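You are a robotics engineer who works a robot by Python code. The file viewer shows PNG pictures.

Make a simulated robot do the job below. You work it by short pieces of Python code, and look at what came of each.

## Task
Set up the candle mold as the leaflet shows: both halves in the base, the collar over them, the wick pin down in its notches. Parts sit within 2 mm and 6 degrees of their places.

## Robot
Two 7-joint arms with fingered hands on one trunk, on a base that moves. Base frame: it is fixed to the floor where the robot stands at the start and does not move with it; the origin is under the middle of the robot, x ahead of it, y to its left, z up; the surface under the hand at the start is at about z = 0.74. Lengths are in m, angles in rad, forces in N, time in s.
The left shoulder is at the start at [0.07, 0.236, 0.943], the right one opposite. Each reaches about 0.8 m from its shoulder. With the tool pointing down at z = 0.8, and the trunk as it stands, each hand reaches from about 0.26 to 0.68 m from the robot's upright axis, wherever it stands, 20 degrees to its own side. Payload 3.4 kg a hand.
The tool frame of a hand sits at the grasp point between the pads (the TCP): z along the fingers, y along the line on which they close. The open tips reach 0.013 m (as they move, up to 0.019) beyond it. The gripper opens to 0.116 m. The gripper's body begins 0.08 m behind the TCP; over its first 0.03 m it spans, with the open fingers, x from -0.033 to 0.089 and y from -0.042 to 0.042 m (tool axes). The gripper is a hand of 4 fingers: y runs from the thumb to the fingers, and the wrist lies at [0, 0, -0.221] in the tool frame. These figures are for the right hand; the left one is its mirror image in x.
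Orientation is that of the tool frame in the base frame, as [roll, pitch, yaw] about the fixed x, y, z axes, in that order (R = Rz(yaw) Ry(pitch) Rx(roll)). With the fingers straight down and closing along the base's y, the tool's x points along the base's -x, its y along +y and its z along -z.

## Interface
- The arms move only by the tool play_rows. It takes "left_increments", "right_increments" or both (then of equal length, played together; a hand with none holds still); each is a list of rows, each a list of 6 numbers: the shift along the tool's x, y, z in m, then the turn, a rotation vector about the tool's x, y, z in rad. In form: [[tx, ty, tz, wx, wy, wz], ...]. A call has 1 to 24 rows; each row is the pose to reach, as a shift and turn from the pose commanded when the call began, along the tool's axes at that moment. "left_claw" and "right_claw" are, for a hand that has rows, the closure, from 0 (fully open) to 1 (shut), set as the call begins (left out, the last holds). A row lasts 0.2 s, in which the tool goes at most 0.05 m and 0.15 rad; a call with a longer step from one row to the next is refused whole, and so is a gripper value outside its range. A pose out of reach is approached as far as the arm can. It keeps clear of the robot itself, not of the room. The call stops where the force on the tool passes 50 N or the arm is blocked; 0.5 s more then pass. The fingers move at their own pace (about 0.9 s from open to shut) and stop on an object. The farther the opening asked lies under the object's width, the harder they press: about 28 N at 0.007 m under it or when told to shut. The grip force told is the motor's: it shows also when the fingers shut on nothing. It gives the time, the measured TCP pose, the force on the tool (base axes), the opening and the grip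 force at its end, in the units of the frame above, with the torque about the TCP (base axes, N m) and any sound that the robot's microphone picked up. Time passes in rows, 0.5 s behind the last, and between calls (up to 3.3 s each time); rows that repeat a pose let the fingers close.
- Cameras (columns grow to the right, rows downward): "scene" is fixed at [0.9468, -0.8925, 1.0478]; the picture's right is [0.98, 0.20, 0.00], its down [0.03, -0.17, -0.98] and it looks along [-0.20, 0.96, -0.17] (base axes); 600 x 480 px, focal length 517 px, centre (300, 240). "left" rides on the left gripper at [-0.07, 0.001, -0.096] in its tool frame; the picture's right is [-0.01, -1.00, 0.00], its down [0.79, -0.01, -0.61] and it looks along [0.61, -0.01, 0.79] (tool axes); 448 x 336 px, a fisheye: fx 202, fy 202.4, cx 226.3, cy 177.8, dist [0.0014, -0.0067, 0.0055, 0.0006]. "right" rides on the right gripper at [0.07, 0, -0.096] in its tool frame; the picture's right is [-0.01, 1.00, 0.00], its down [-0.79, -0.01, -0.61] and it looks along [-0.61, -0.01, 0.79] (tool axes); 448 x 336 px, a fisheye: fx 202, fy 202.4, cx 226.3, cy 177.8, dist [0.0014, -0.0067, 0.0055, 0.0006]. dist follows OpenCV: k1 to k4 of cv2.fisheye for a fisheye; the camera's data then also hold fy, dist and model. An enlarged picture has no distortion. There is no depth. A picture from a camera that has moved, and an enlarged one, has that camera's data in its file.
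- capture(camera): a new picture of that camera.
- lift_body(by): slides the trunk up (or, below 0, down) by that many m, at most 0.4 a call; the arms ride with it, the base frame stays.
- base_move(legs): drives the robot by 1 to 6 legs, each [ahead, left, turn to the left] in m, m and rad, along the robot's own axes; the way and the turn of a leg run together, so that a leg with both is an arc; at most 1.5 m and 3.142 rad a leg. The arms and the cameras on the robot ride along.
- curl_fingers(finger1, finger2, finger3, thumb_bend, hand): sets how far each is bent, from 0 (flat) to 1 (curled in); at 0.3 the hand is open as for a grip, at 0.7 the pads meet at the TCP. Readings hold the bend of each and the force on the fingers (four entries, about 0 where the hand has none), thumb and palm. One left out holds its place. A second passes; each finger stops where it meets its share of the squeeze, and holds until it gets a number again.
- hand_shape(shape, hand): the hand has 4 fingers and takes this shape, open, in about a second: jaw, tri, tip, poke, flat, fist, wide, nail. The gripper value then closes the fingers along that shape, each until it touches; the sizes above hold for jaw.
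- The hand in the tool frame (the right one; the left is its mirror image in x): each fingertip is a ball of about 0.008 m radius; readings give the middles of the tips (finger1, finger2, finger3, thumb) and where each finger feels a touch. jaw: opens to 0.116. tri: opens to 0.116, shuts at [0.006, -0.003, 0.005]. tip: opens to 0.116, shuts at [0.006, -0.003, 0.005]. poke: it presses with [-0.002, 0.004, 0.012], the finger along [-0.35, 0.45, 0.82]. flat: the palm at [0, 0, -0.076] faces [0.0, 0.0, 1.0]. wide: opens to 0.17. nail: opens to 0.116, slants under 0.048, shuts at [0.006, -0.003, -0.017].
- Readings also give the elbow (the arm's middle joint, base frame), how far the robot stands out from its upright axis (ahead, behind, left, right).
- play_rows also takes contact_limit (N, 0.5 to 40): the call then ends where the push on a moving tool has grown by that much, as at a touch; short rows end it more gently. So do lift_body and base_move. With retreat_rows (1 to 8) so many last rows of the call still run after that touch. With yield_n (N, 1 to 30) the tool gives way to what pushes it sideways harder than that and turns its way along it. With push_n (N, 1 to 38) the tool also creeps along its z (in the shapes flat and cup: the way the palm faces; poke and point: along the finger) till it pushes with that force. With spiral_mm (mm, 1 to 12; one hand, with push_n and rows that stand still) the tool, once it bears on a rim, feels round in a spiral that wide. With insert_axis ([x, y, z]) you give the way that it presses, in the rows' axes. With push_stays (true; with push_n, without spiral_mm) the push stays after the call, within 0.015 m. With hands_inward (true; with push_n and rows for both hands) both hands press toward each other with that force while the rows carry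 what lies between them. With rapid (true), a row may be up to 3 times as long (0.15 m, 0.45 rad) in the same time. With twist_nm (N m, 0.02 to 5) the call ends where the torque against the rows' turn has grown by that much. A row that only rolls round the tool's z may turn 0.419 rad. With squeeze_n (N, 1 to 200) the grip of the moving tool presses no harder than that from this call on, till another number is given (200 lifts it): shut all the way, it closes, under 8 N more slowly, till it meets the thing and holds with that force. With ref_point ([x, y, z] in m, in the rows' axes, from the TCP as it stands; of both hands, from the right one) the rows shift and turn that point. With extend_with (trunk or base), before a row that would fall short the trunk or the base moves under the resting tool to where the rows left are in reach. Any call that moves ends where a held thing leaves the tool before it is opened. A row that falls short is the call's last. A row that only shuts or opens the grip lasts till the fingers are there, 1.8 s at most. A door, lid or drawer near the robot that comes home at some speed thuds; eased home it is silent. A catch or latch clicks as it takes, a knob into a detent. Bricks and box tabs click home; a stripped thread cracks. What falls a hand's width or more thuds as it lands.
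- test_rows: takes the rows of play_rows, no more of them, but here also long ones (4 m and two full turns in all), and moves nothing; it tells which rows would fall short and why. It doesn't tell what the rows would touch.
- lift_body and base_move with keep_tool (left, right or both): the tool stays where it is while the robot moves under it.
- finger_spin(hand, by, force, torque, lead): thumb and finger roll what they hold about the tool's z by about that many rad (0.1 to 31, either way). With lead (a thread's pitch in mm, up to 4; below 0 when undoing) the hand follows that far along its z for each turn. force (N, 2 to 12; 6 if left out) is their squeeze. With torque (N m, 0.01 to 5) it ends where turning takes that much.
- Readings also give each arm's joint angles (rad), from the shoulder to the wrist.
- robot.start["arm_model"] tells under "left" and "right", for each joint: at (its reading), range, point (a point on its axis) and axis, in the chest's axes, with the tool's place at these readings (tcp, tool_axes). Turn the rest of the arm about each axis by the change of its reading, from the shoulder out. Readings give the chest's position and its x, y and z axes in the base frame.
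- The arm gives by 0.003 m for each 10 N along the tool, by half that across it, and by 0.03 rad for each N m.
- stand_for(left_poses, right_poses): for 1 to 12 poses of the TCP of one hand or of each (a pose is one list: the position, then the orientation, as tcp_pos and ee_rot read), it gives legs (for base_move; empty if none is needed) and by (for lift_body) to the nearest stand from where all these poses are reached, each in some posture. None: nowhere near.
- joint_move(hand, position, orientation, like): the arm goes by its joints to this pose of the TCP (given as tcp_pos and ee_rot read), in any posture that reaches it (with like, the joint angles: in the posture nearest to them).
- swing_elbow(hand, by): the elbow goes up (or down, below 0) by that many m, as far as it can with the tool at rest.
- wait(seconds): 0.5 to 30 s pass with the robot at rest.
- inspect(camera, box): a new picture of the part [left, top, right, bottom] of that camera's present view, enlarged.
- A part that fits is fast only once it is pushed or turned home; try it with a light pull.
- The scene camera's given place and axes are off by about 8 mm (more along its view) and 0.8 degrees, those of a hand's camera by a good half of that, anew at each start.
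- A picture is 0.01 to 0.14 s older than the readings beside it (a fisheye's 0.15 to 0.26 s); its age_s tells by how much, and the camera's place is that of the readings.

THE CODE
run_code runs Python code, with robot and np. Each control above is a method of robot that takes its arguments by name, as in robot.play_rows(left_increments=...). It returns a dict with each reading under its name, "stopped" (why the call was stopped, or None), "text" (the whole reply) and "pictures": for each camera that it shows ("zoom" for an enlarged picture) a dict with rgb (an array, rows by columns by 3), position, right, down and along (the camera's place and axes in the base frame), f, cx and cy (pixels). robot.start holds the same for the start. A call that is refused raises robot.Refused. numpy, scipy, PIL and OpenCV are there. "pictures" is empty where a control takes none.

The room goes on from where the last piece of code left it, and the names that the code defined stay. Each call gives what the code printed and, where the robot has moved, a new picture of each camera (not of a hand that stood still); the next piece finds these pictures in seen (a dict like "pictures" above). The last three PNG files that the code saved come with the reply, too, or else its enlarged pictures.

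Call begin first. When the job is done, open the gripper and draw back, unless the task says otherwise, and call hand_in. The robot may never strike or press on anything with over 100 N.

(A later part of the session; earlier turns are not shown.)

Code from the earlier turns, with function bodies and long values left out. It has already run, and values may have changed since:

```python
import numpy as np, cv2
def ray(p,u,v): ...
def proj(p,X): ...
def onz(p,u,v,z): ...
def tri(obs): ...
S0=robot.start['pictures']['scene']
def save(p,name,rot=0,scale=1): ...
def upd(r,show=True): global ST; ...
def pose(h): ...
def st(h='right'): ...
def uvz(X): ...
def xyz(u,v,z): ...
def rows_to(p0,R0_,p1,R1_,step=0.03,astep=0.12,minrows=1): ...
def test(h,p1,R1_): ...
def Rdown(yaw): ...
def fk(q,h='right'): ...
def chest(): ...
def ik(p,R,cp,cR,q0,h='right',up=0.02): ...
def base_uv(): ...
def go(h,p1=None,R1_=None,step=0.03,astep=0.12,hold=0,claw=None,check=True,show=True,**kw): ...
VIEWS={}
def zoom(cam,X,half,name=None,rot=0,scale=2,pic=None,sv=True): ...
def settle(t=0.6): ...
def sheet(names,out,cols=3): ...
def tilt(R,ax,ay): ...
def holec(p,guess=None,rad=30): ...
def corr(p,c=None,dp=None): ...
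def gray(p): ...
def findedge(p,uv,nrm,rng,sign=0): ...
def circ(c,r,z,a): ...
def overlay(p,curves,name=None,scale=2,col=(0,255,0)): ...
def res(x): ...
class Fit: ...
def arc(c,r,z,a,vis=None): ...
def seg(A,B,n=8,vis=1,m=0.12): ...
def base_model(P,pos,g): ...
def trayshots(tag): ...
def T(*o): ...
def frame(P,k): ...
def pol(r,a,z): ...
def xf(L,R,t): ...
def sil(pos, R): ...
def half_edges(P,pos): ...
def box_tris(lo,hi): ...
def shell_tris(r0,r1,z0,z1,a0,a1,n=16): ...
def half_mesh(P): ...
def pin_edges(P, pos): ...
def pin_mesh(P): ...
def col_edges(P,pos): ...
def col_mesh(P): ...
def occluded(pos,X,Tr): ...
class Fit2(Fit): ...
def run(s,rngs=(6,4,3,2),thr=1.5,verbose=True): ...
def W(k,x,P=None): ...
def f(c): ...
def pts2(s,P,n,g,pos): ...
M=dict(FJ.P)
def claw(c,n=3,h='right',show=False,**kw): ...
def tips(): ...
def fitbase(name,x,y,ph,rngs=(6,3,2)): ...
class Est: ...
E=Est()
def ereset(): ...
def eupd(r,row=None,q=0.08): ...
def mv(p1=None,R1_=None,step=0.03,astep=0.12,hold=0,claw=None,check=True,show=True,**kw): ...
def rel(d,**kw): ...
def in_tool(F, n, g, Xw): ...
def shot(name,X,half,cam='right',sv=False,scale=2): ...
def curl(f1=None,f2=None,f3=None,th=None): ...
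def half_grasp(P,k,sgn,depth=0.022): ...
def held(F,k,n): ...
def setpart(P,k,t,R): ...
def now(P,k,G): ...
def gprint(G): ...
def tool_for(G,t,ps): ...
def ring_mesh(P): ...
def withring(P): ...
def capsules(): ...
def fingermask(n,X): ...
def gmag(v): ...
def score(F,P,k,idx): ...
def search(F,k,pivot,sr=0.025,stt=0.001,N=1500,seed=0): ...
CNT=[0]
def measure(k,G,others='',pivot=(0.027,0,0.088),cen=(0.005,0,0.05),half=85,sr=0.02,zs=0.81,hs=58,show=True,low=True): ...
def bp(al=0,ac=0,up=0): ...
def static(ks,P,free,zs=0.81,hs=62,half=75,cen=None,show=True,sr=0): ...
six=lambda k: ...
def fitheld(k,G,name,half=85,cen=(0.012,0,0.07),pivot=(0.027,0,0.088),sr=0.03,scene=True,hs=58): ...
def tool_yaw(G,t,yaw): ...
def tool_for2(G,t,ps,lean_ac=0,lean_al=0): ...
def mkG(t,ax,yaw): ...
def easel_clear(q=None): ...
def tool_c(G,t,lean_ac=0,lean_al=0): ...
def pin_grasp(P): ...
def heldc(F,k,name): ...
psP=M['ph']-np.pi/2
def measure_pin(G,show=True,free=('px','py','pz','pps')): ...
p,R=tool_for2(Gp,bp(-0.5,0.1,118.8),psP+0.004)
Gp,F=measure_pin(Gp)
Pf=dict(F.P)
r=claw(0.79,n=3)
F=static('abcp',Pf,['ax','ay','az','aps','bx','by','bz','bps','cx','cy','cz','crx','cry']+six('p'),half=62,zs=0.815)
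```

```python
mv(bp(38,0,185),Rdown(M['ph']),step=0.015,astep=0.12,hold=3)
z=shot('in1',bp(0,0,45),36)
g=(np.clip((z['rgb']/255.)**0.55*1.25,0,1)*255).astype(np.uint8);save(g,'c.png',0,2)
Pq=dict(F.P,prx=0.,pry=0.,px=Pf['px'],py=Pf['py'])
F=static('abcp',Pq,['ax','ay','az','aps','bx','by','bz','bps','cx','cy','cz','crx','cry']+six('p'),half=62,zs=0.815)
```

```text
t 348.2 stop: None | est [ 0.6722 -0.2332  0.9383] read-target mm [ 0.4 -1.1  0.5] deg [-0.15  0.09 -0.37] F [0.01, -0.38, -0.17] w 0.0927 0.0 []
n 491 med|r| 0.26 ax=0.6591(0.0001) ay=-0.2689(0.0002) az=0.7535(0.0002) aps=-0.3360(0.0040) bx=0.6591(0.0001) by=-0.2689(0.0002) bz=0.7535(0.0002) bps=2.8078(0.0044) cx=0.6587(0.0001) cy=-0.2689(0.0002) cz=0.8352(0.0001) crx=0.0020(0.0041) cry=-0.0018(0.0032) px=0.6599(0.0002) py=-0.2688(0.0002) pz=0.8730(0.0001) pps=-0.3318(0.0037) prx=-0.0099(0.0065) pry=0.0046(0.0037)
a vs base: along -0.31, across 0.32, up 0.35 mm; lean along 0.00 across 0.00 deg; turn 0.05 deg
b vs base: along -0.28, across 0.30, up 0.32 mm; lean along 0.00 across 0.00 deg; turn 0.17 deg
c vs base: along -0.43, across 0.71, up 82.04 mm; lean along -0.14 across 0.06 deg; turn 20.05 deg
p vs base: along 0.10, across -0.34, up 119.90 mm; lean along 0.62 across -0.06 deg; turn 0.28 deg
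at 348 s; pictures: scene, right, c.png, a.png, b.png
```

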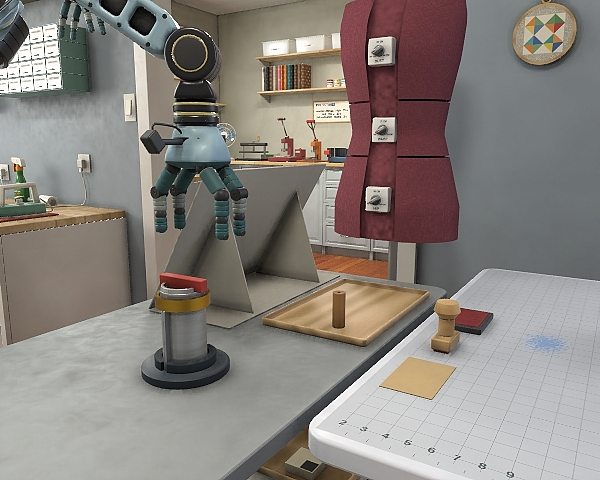

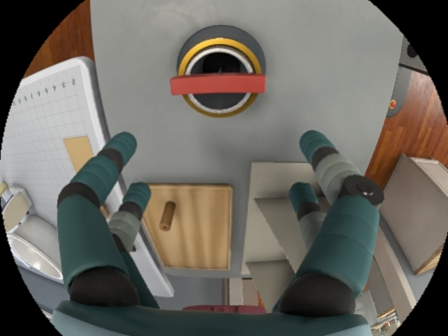

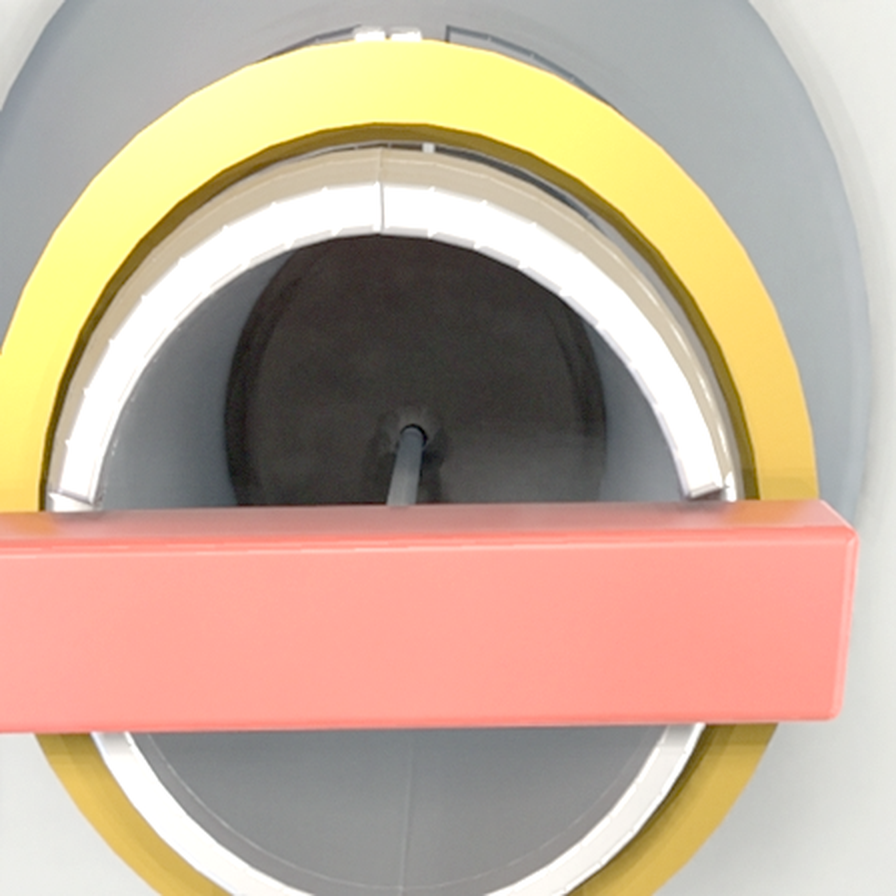

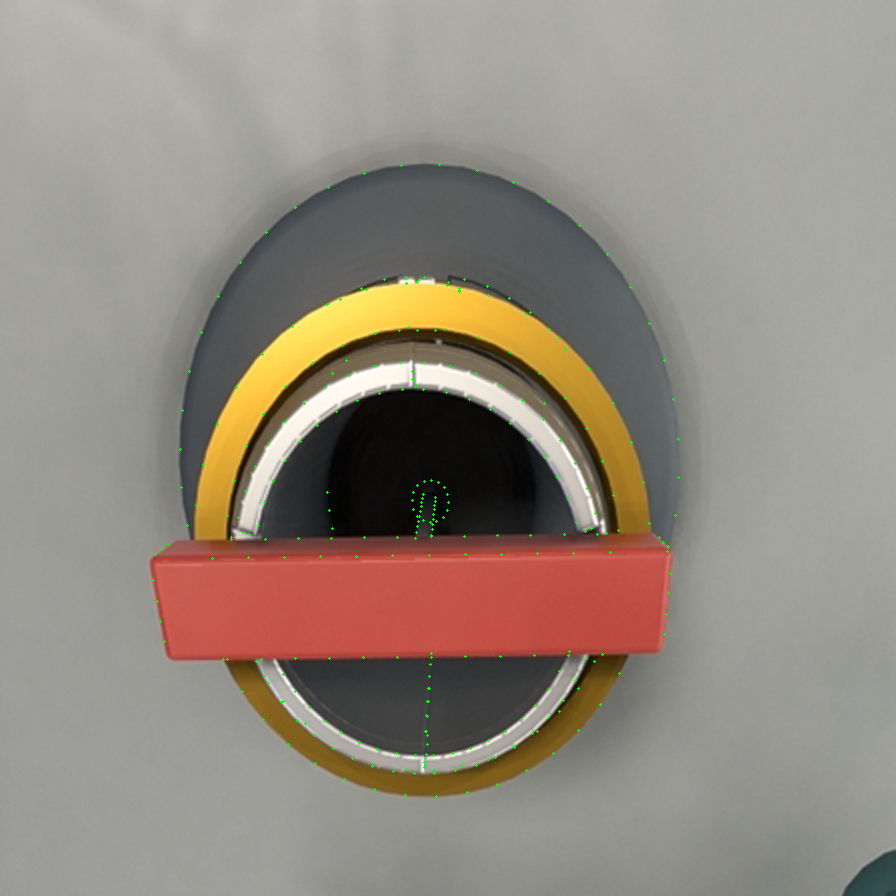

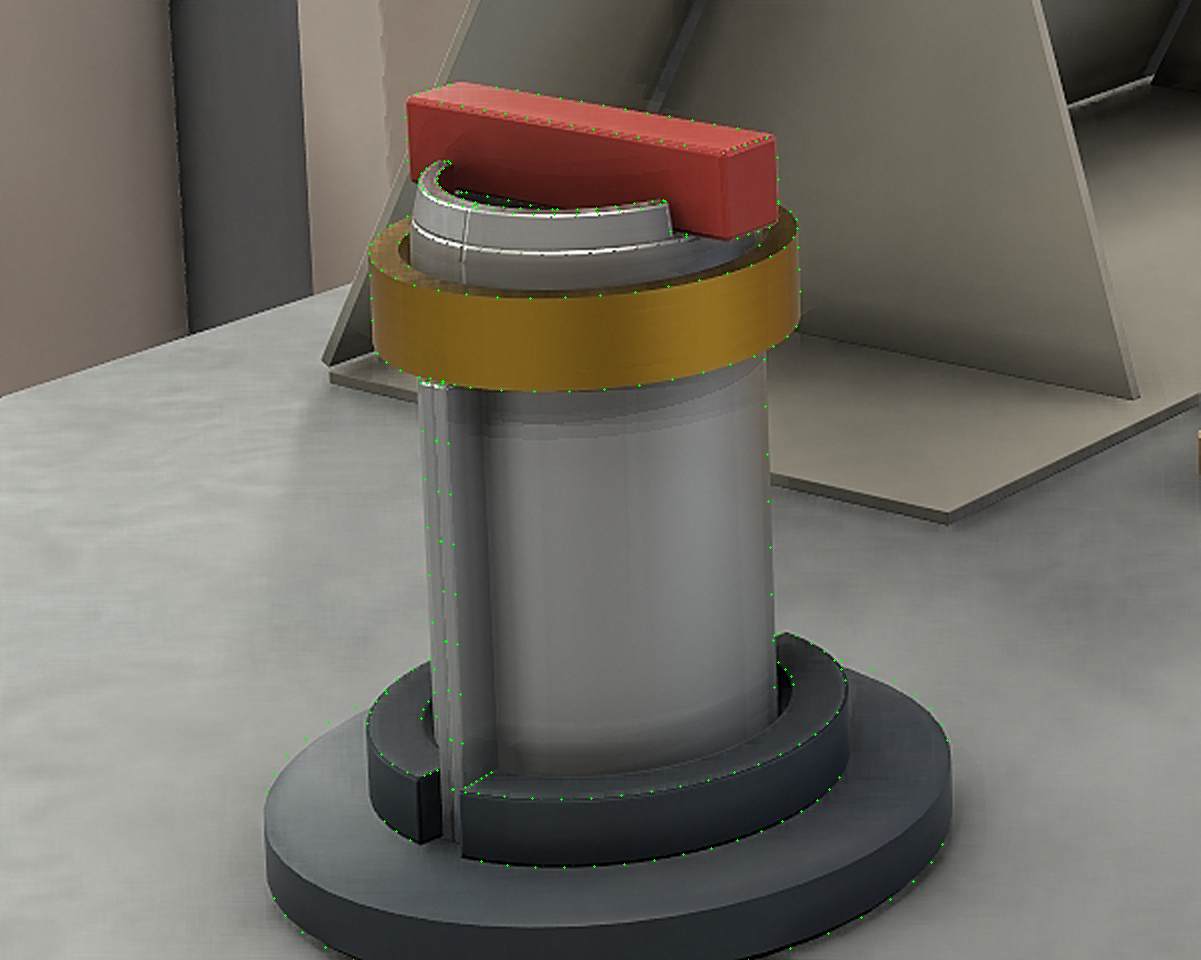

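```python
claw(0.0,n=3,squeeze_n=200)
r=upd(robot.lift_body(by=0.14));ereset()
r=upd(robot.base_move(legs=[[-0.12,0.15,0]]));ereset();st();print(uvz(E.p))
r=settle(3)
sc=robot.capture(camera='scene')['pictures']['scene']
def ed(im): return cv2.Canny(cv2.GaussianBlur(cv2.cvtColor(im,cv2.COLOR_RGB2GRAY),(0,0),1),20,50)
a,b=ed(S0['rgb']),ed(sc['rgb']);save(np.dstack([a,b,b]),'a.png',0,2)
shot('fin',[M['x'],M['y'],0.815],62,'scene')
Fq=Fit2(withring(F.P),['px','py','pz','cx','cy','cz'],[('fin','s')],'Babcp','rabcp',prior={k:(F.P[k],0.001) for k in ['px','py','cx','cy']},sig_t=0).run(rngs=(4,2),thr=2)
save(VIEWS['fin'],'b.png',0,1.5)
```

```text
t 351.6 stopped: None
t 354.1 stopped: None
  tcp_pos [0.4918, -0.2898, 1.0778];  ee_rot [3.138, -0.003, -1.918];  ft_force [-0.1, 0.3, 0.3];  torque [0.03, 0.0, 0.0];  grip_width 0.1162;  grip_force 0.0;  finger forces [0.0, 0.0, 0.0, 0.0, 0.0, 0.0];  joint angles [0.97, 2.206, -1.758, 1.428, -1.051, 0.993, 0.578];  elbow [0.2254, -0.3266, 1.4551]; base [-0.1959, -0.1101, 1.202] chest [-0.1922, -0.1098, 1.3789]
[ 0.5624 -0.098   1.0778]
n 239 med|r| 0.25 px=0.6596(0.0004) py=-0.2687(0.0009) pz=0.8731(0.0003) cx=0.6585(0.0004) cy=-0.2686(0.0008) cz=0.8352(0.0003)
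at 357 s; pictures: scene, right, left, a.png, b.png
```

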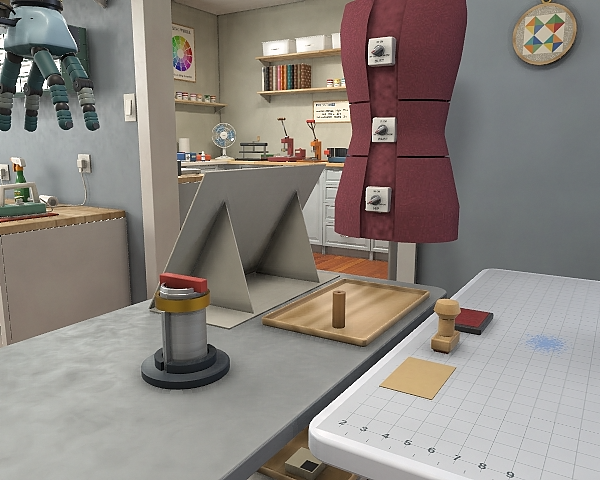

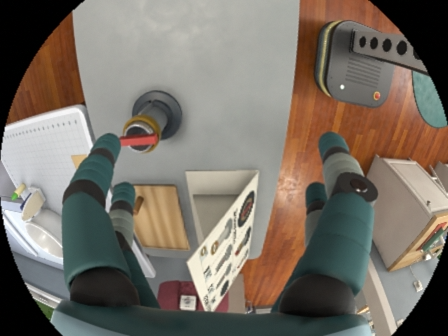

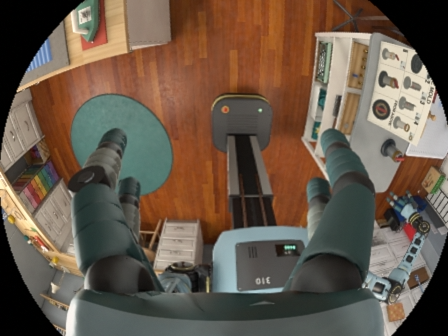

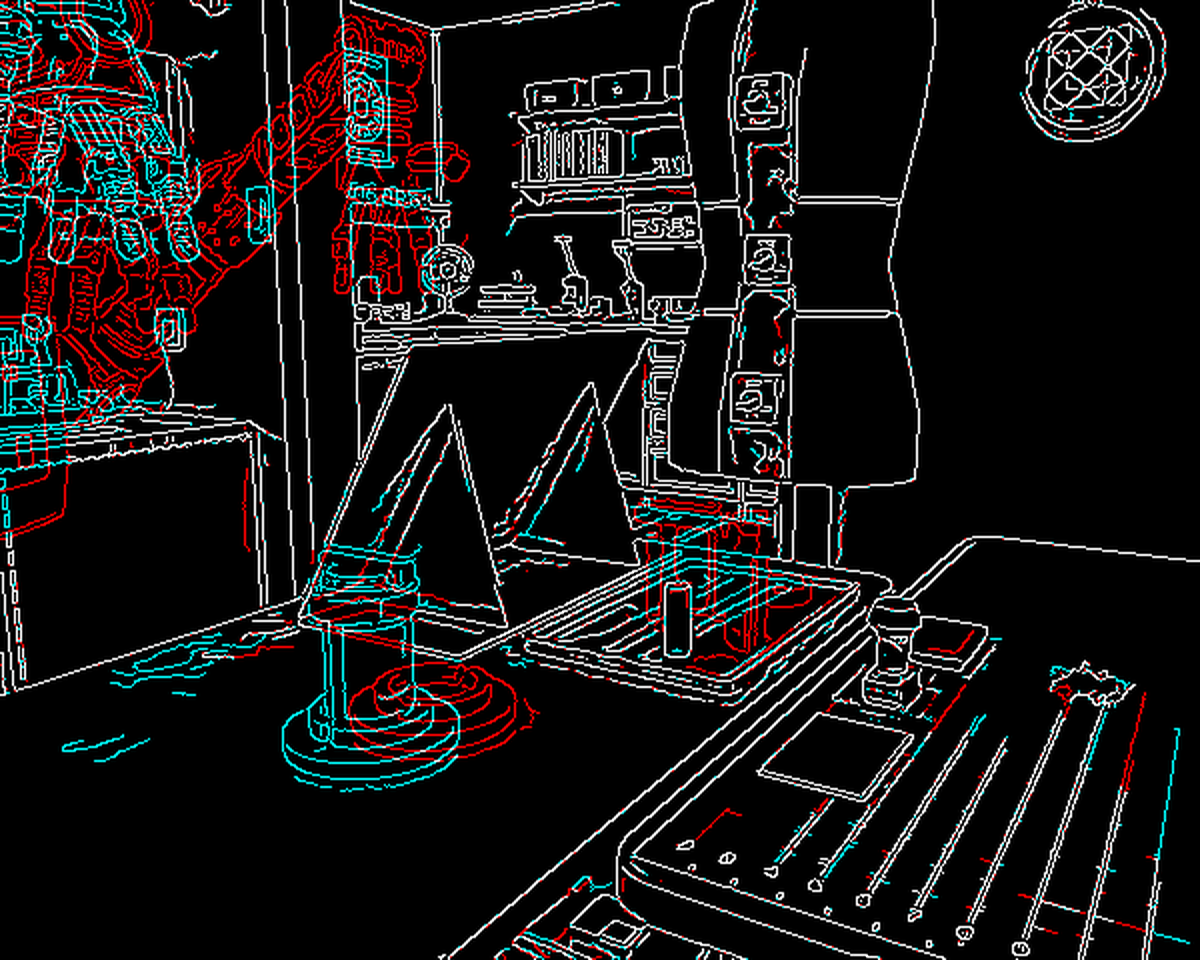

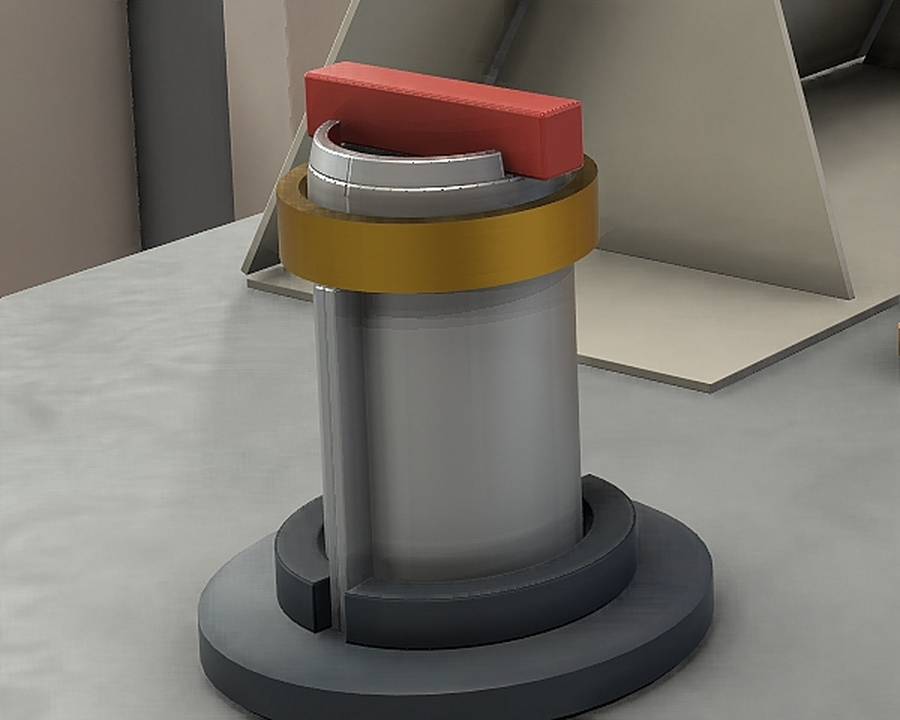

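```python
from PIL import Image
r1 = robot.capture(camera="scene")
r2 = robot.capture(camera="right")
a = r1["pictures"]["scene"]["rgb"]; b = r2["pictures"]["right"]["rgb"]
Image.fromarray(np.asarray(a).astype(np.uint8)).resize((1200,960), Image.LANCZOS).save("final_scene.png")
Image.fromarray(np.asarray(b).astype(np.uint8)).resize((896,672), Image.LANCZOS).save("final_right.png")
print(r1["text"][:1500])
```

```text
taken
at 357 s; pictures: final_scene.png, final_right.png
```

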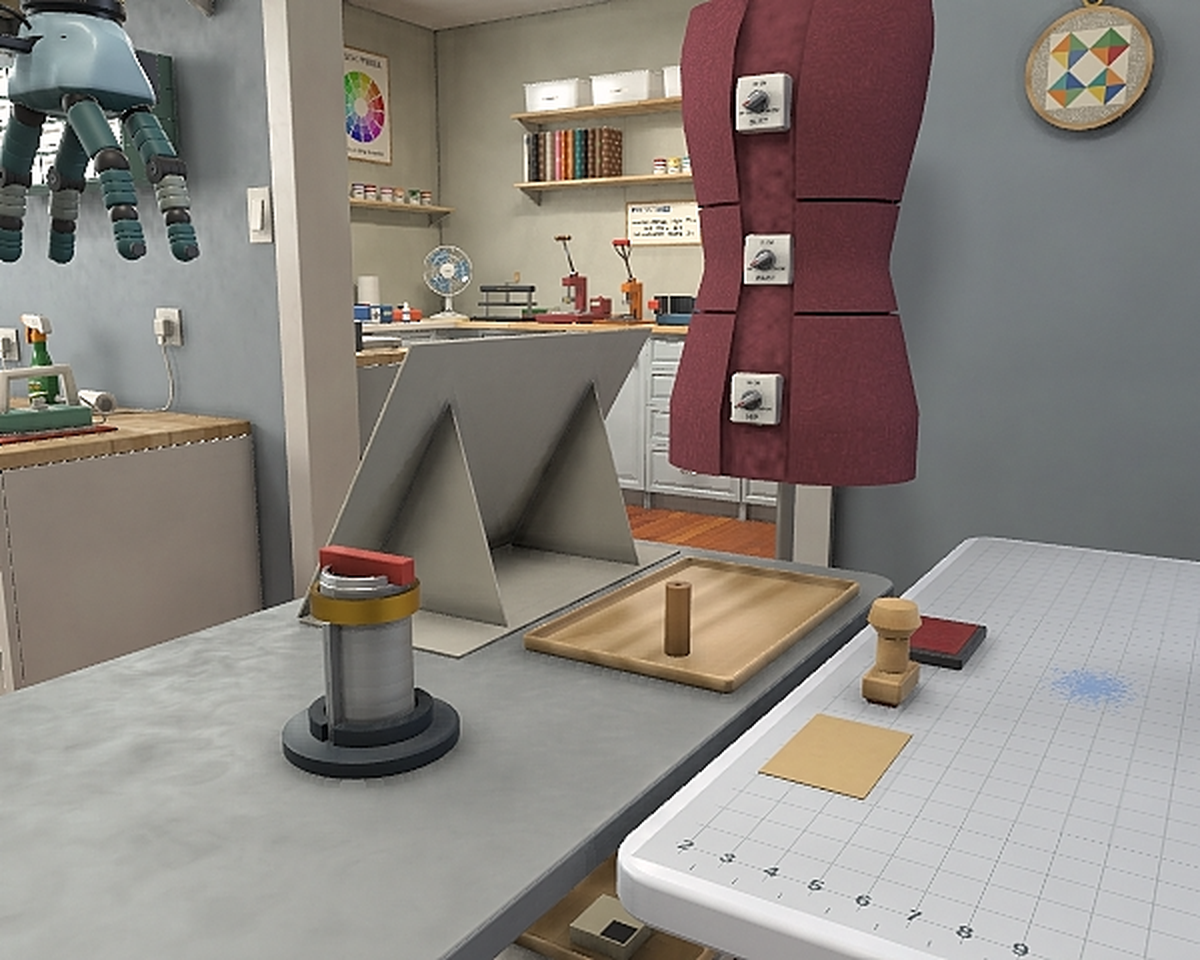

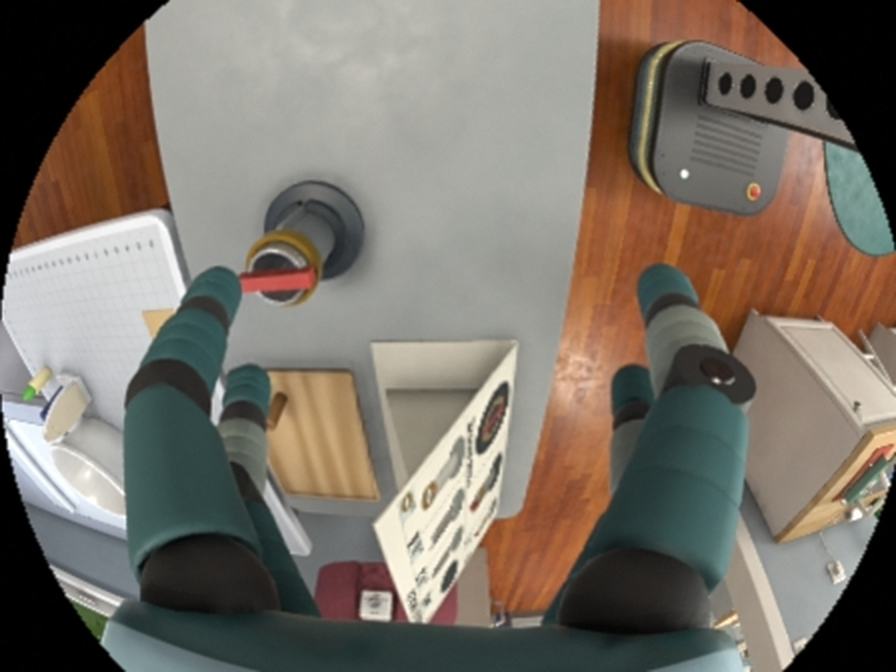

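Request:
hand_in()

```text
Handed in.
```

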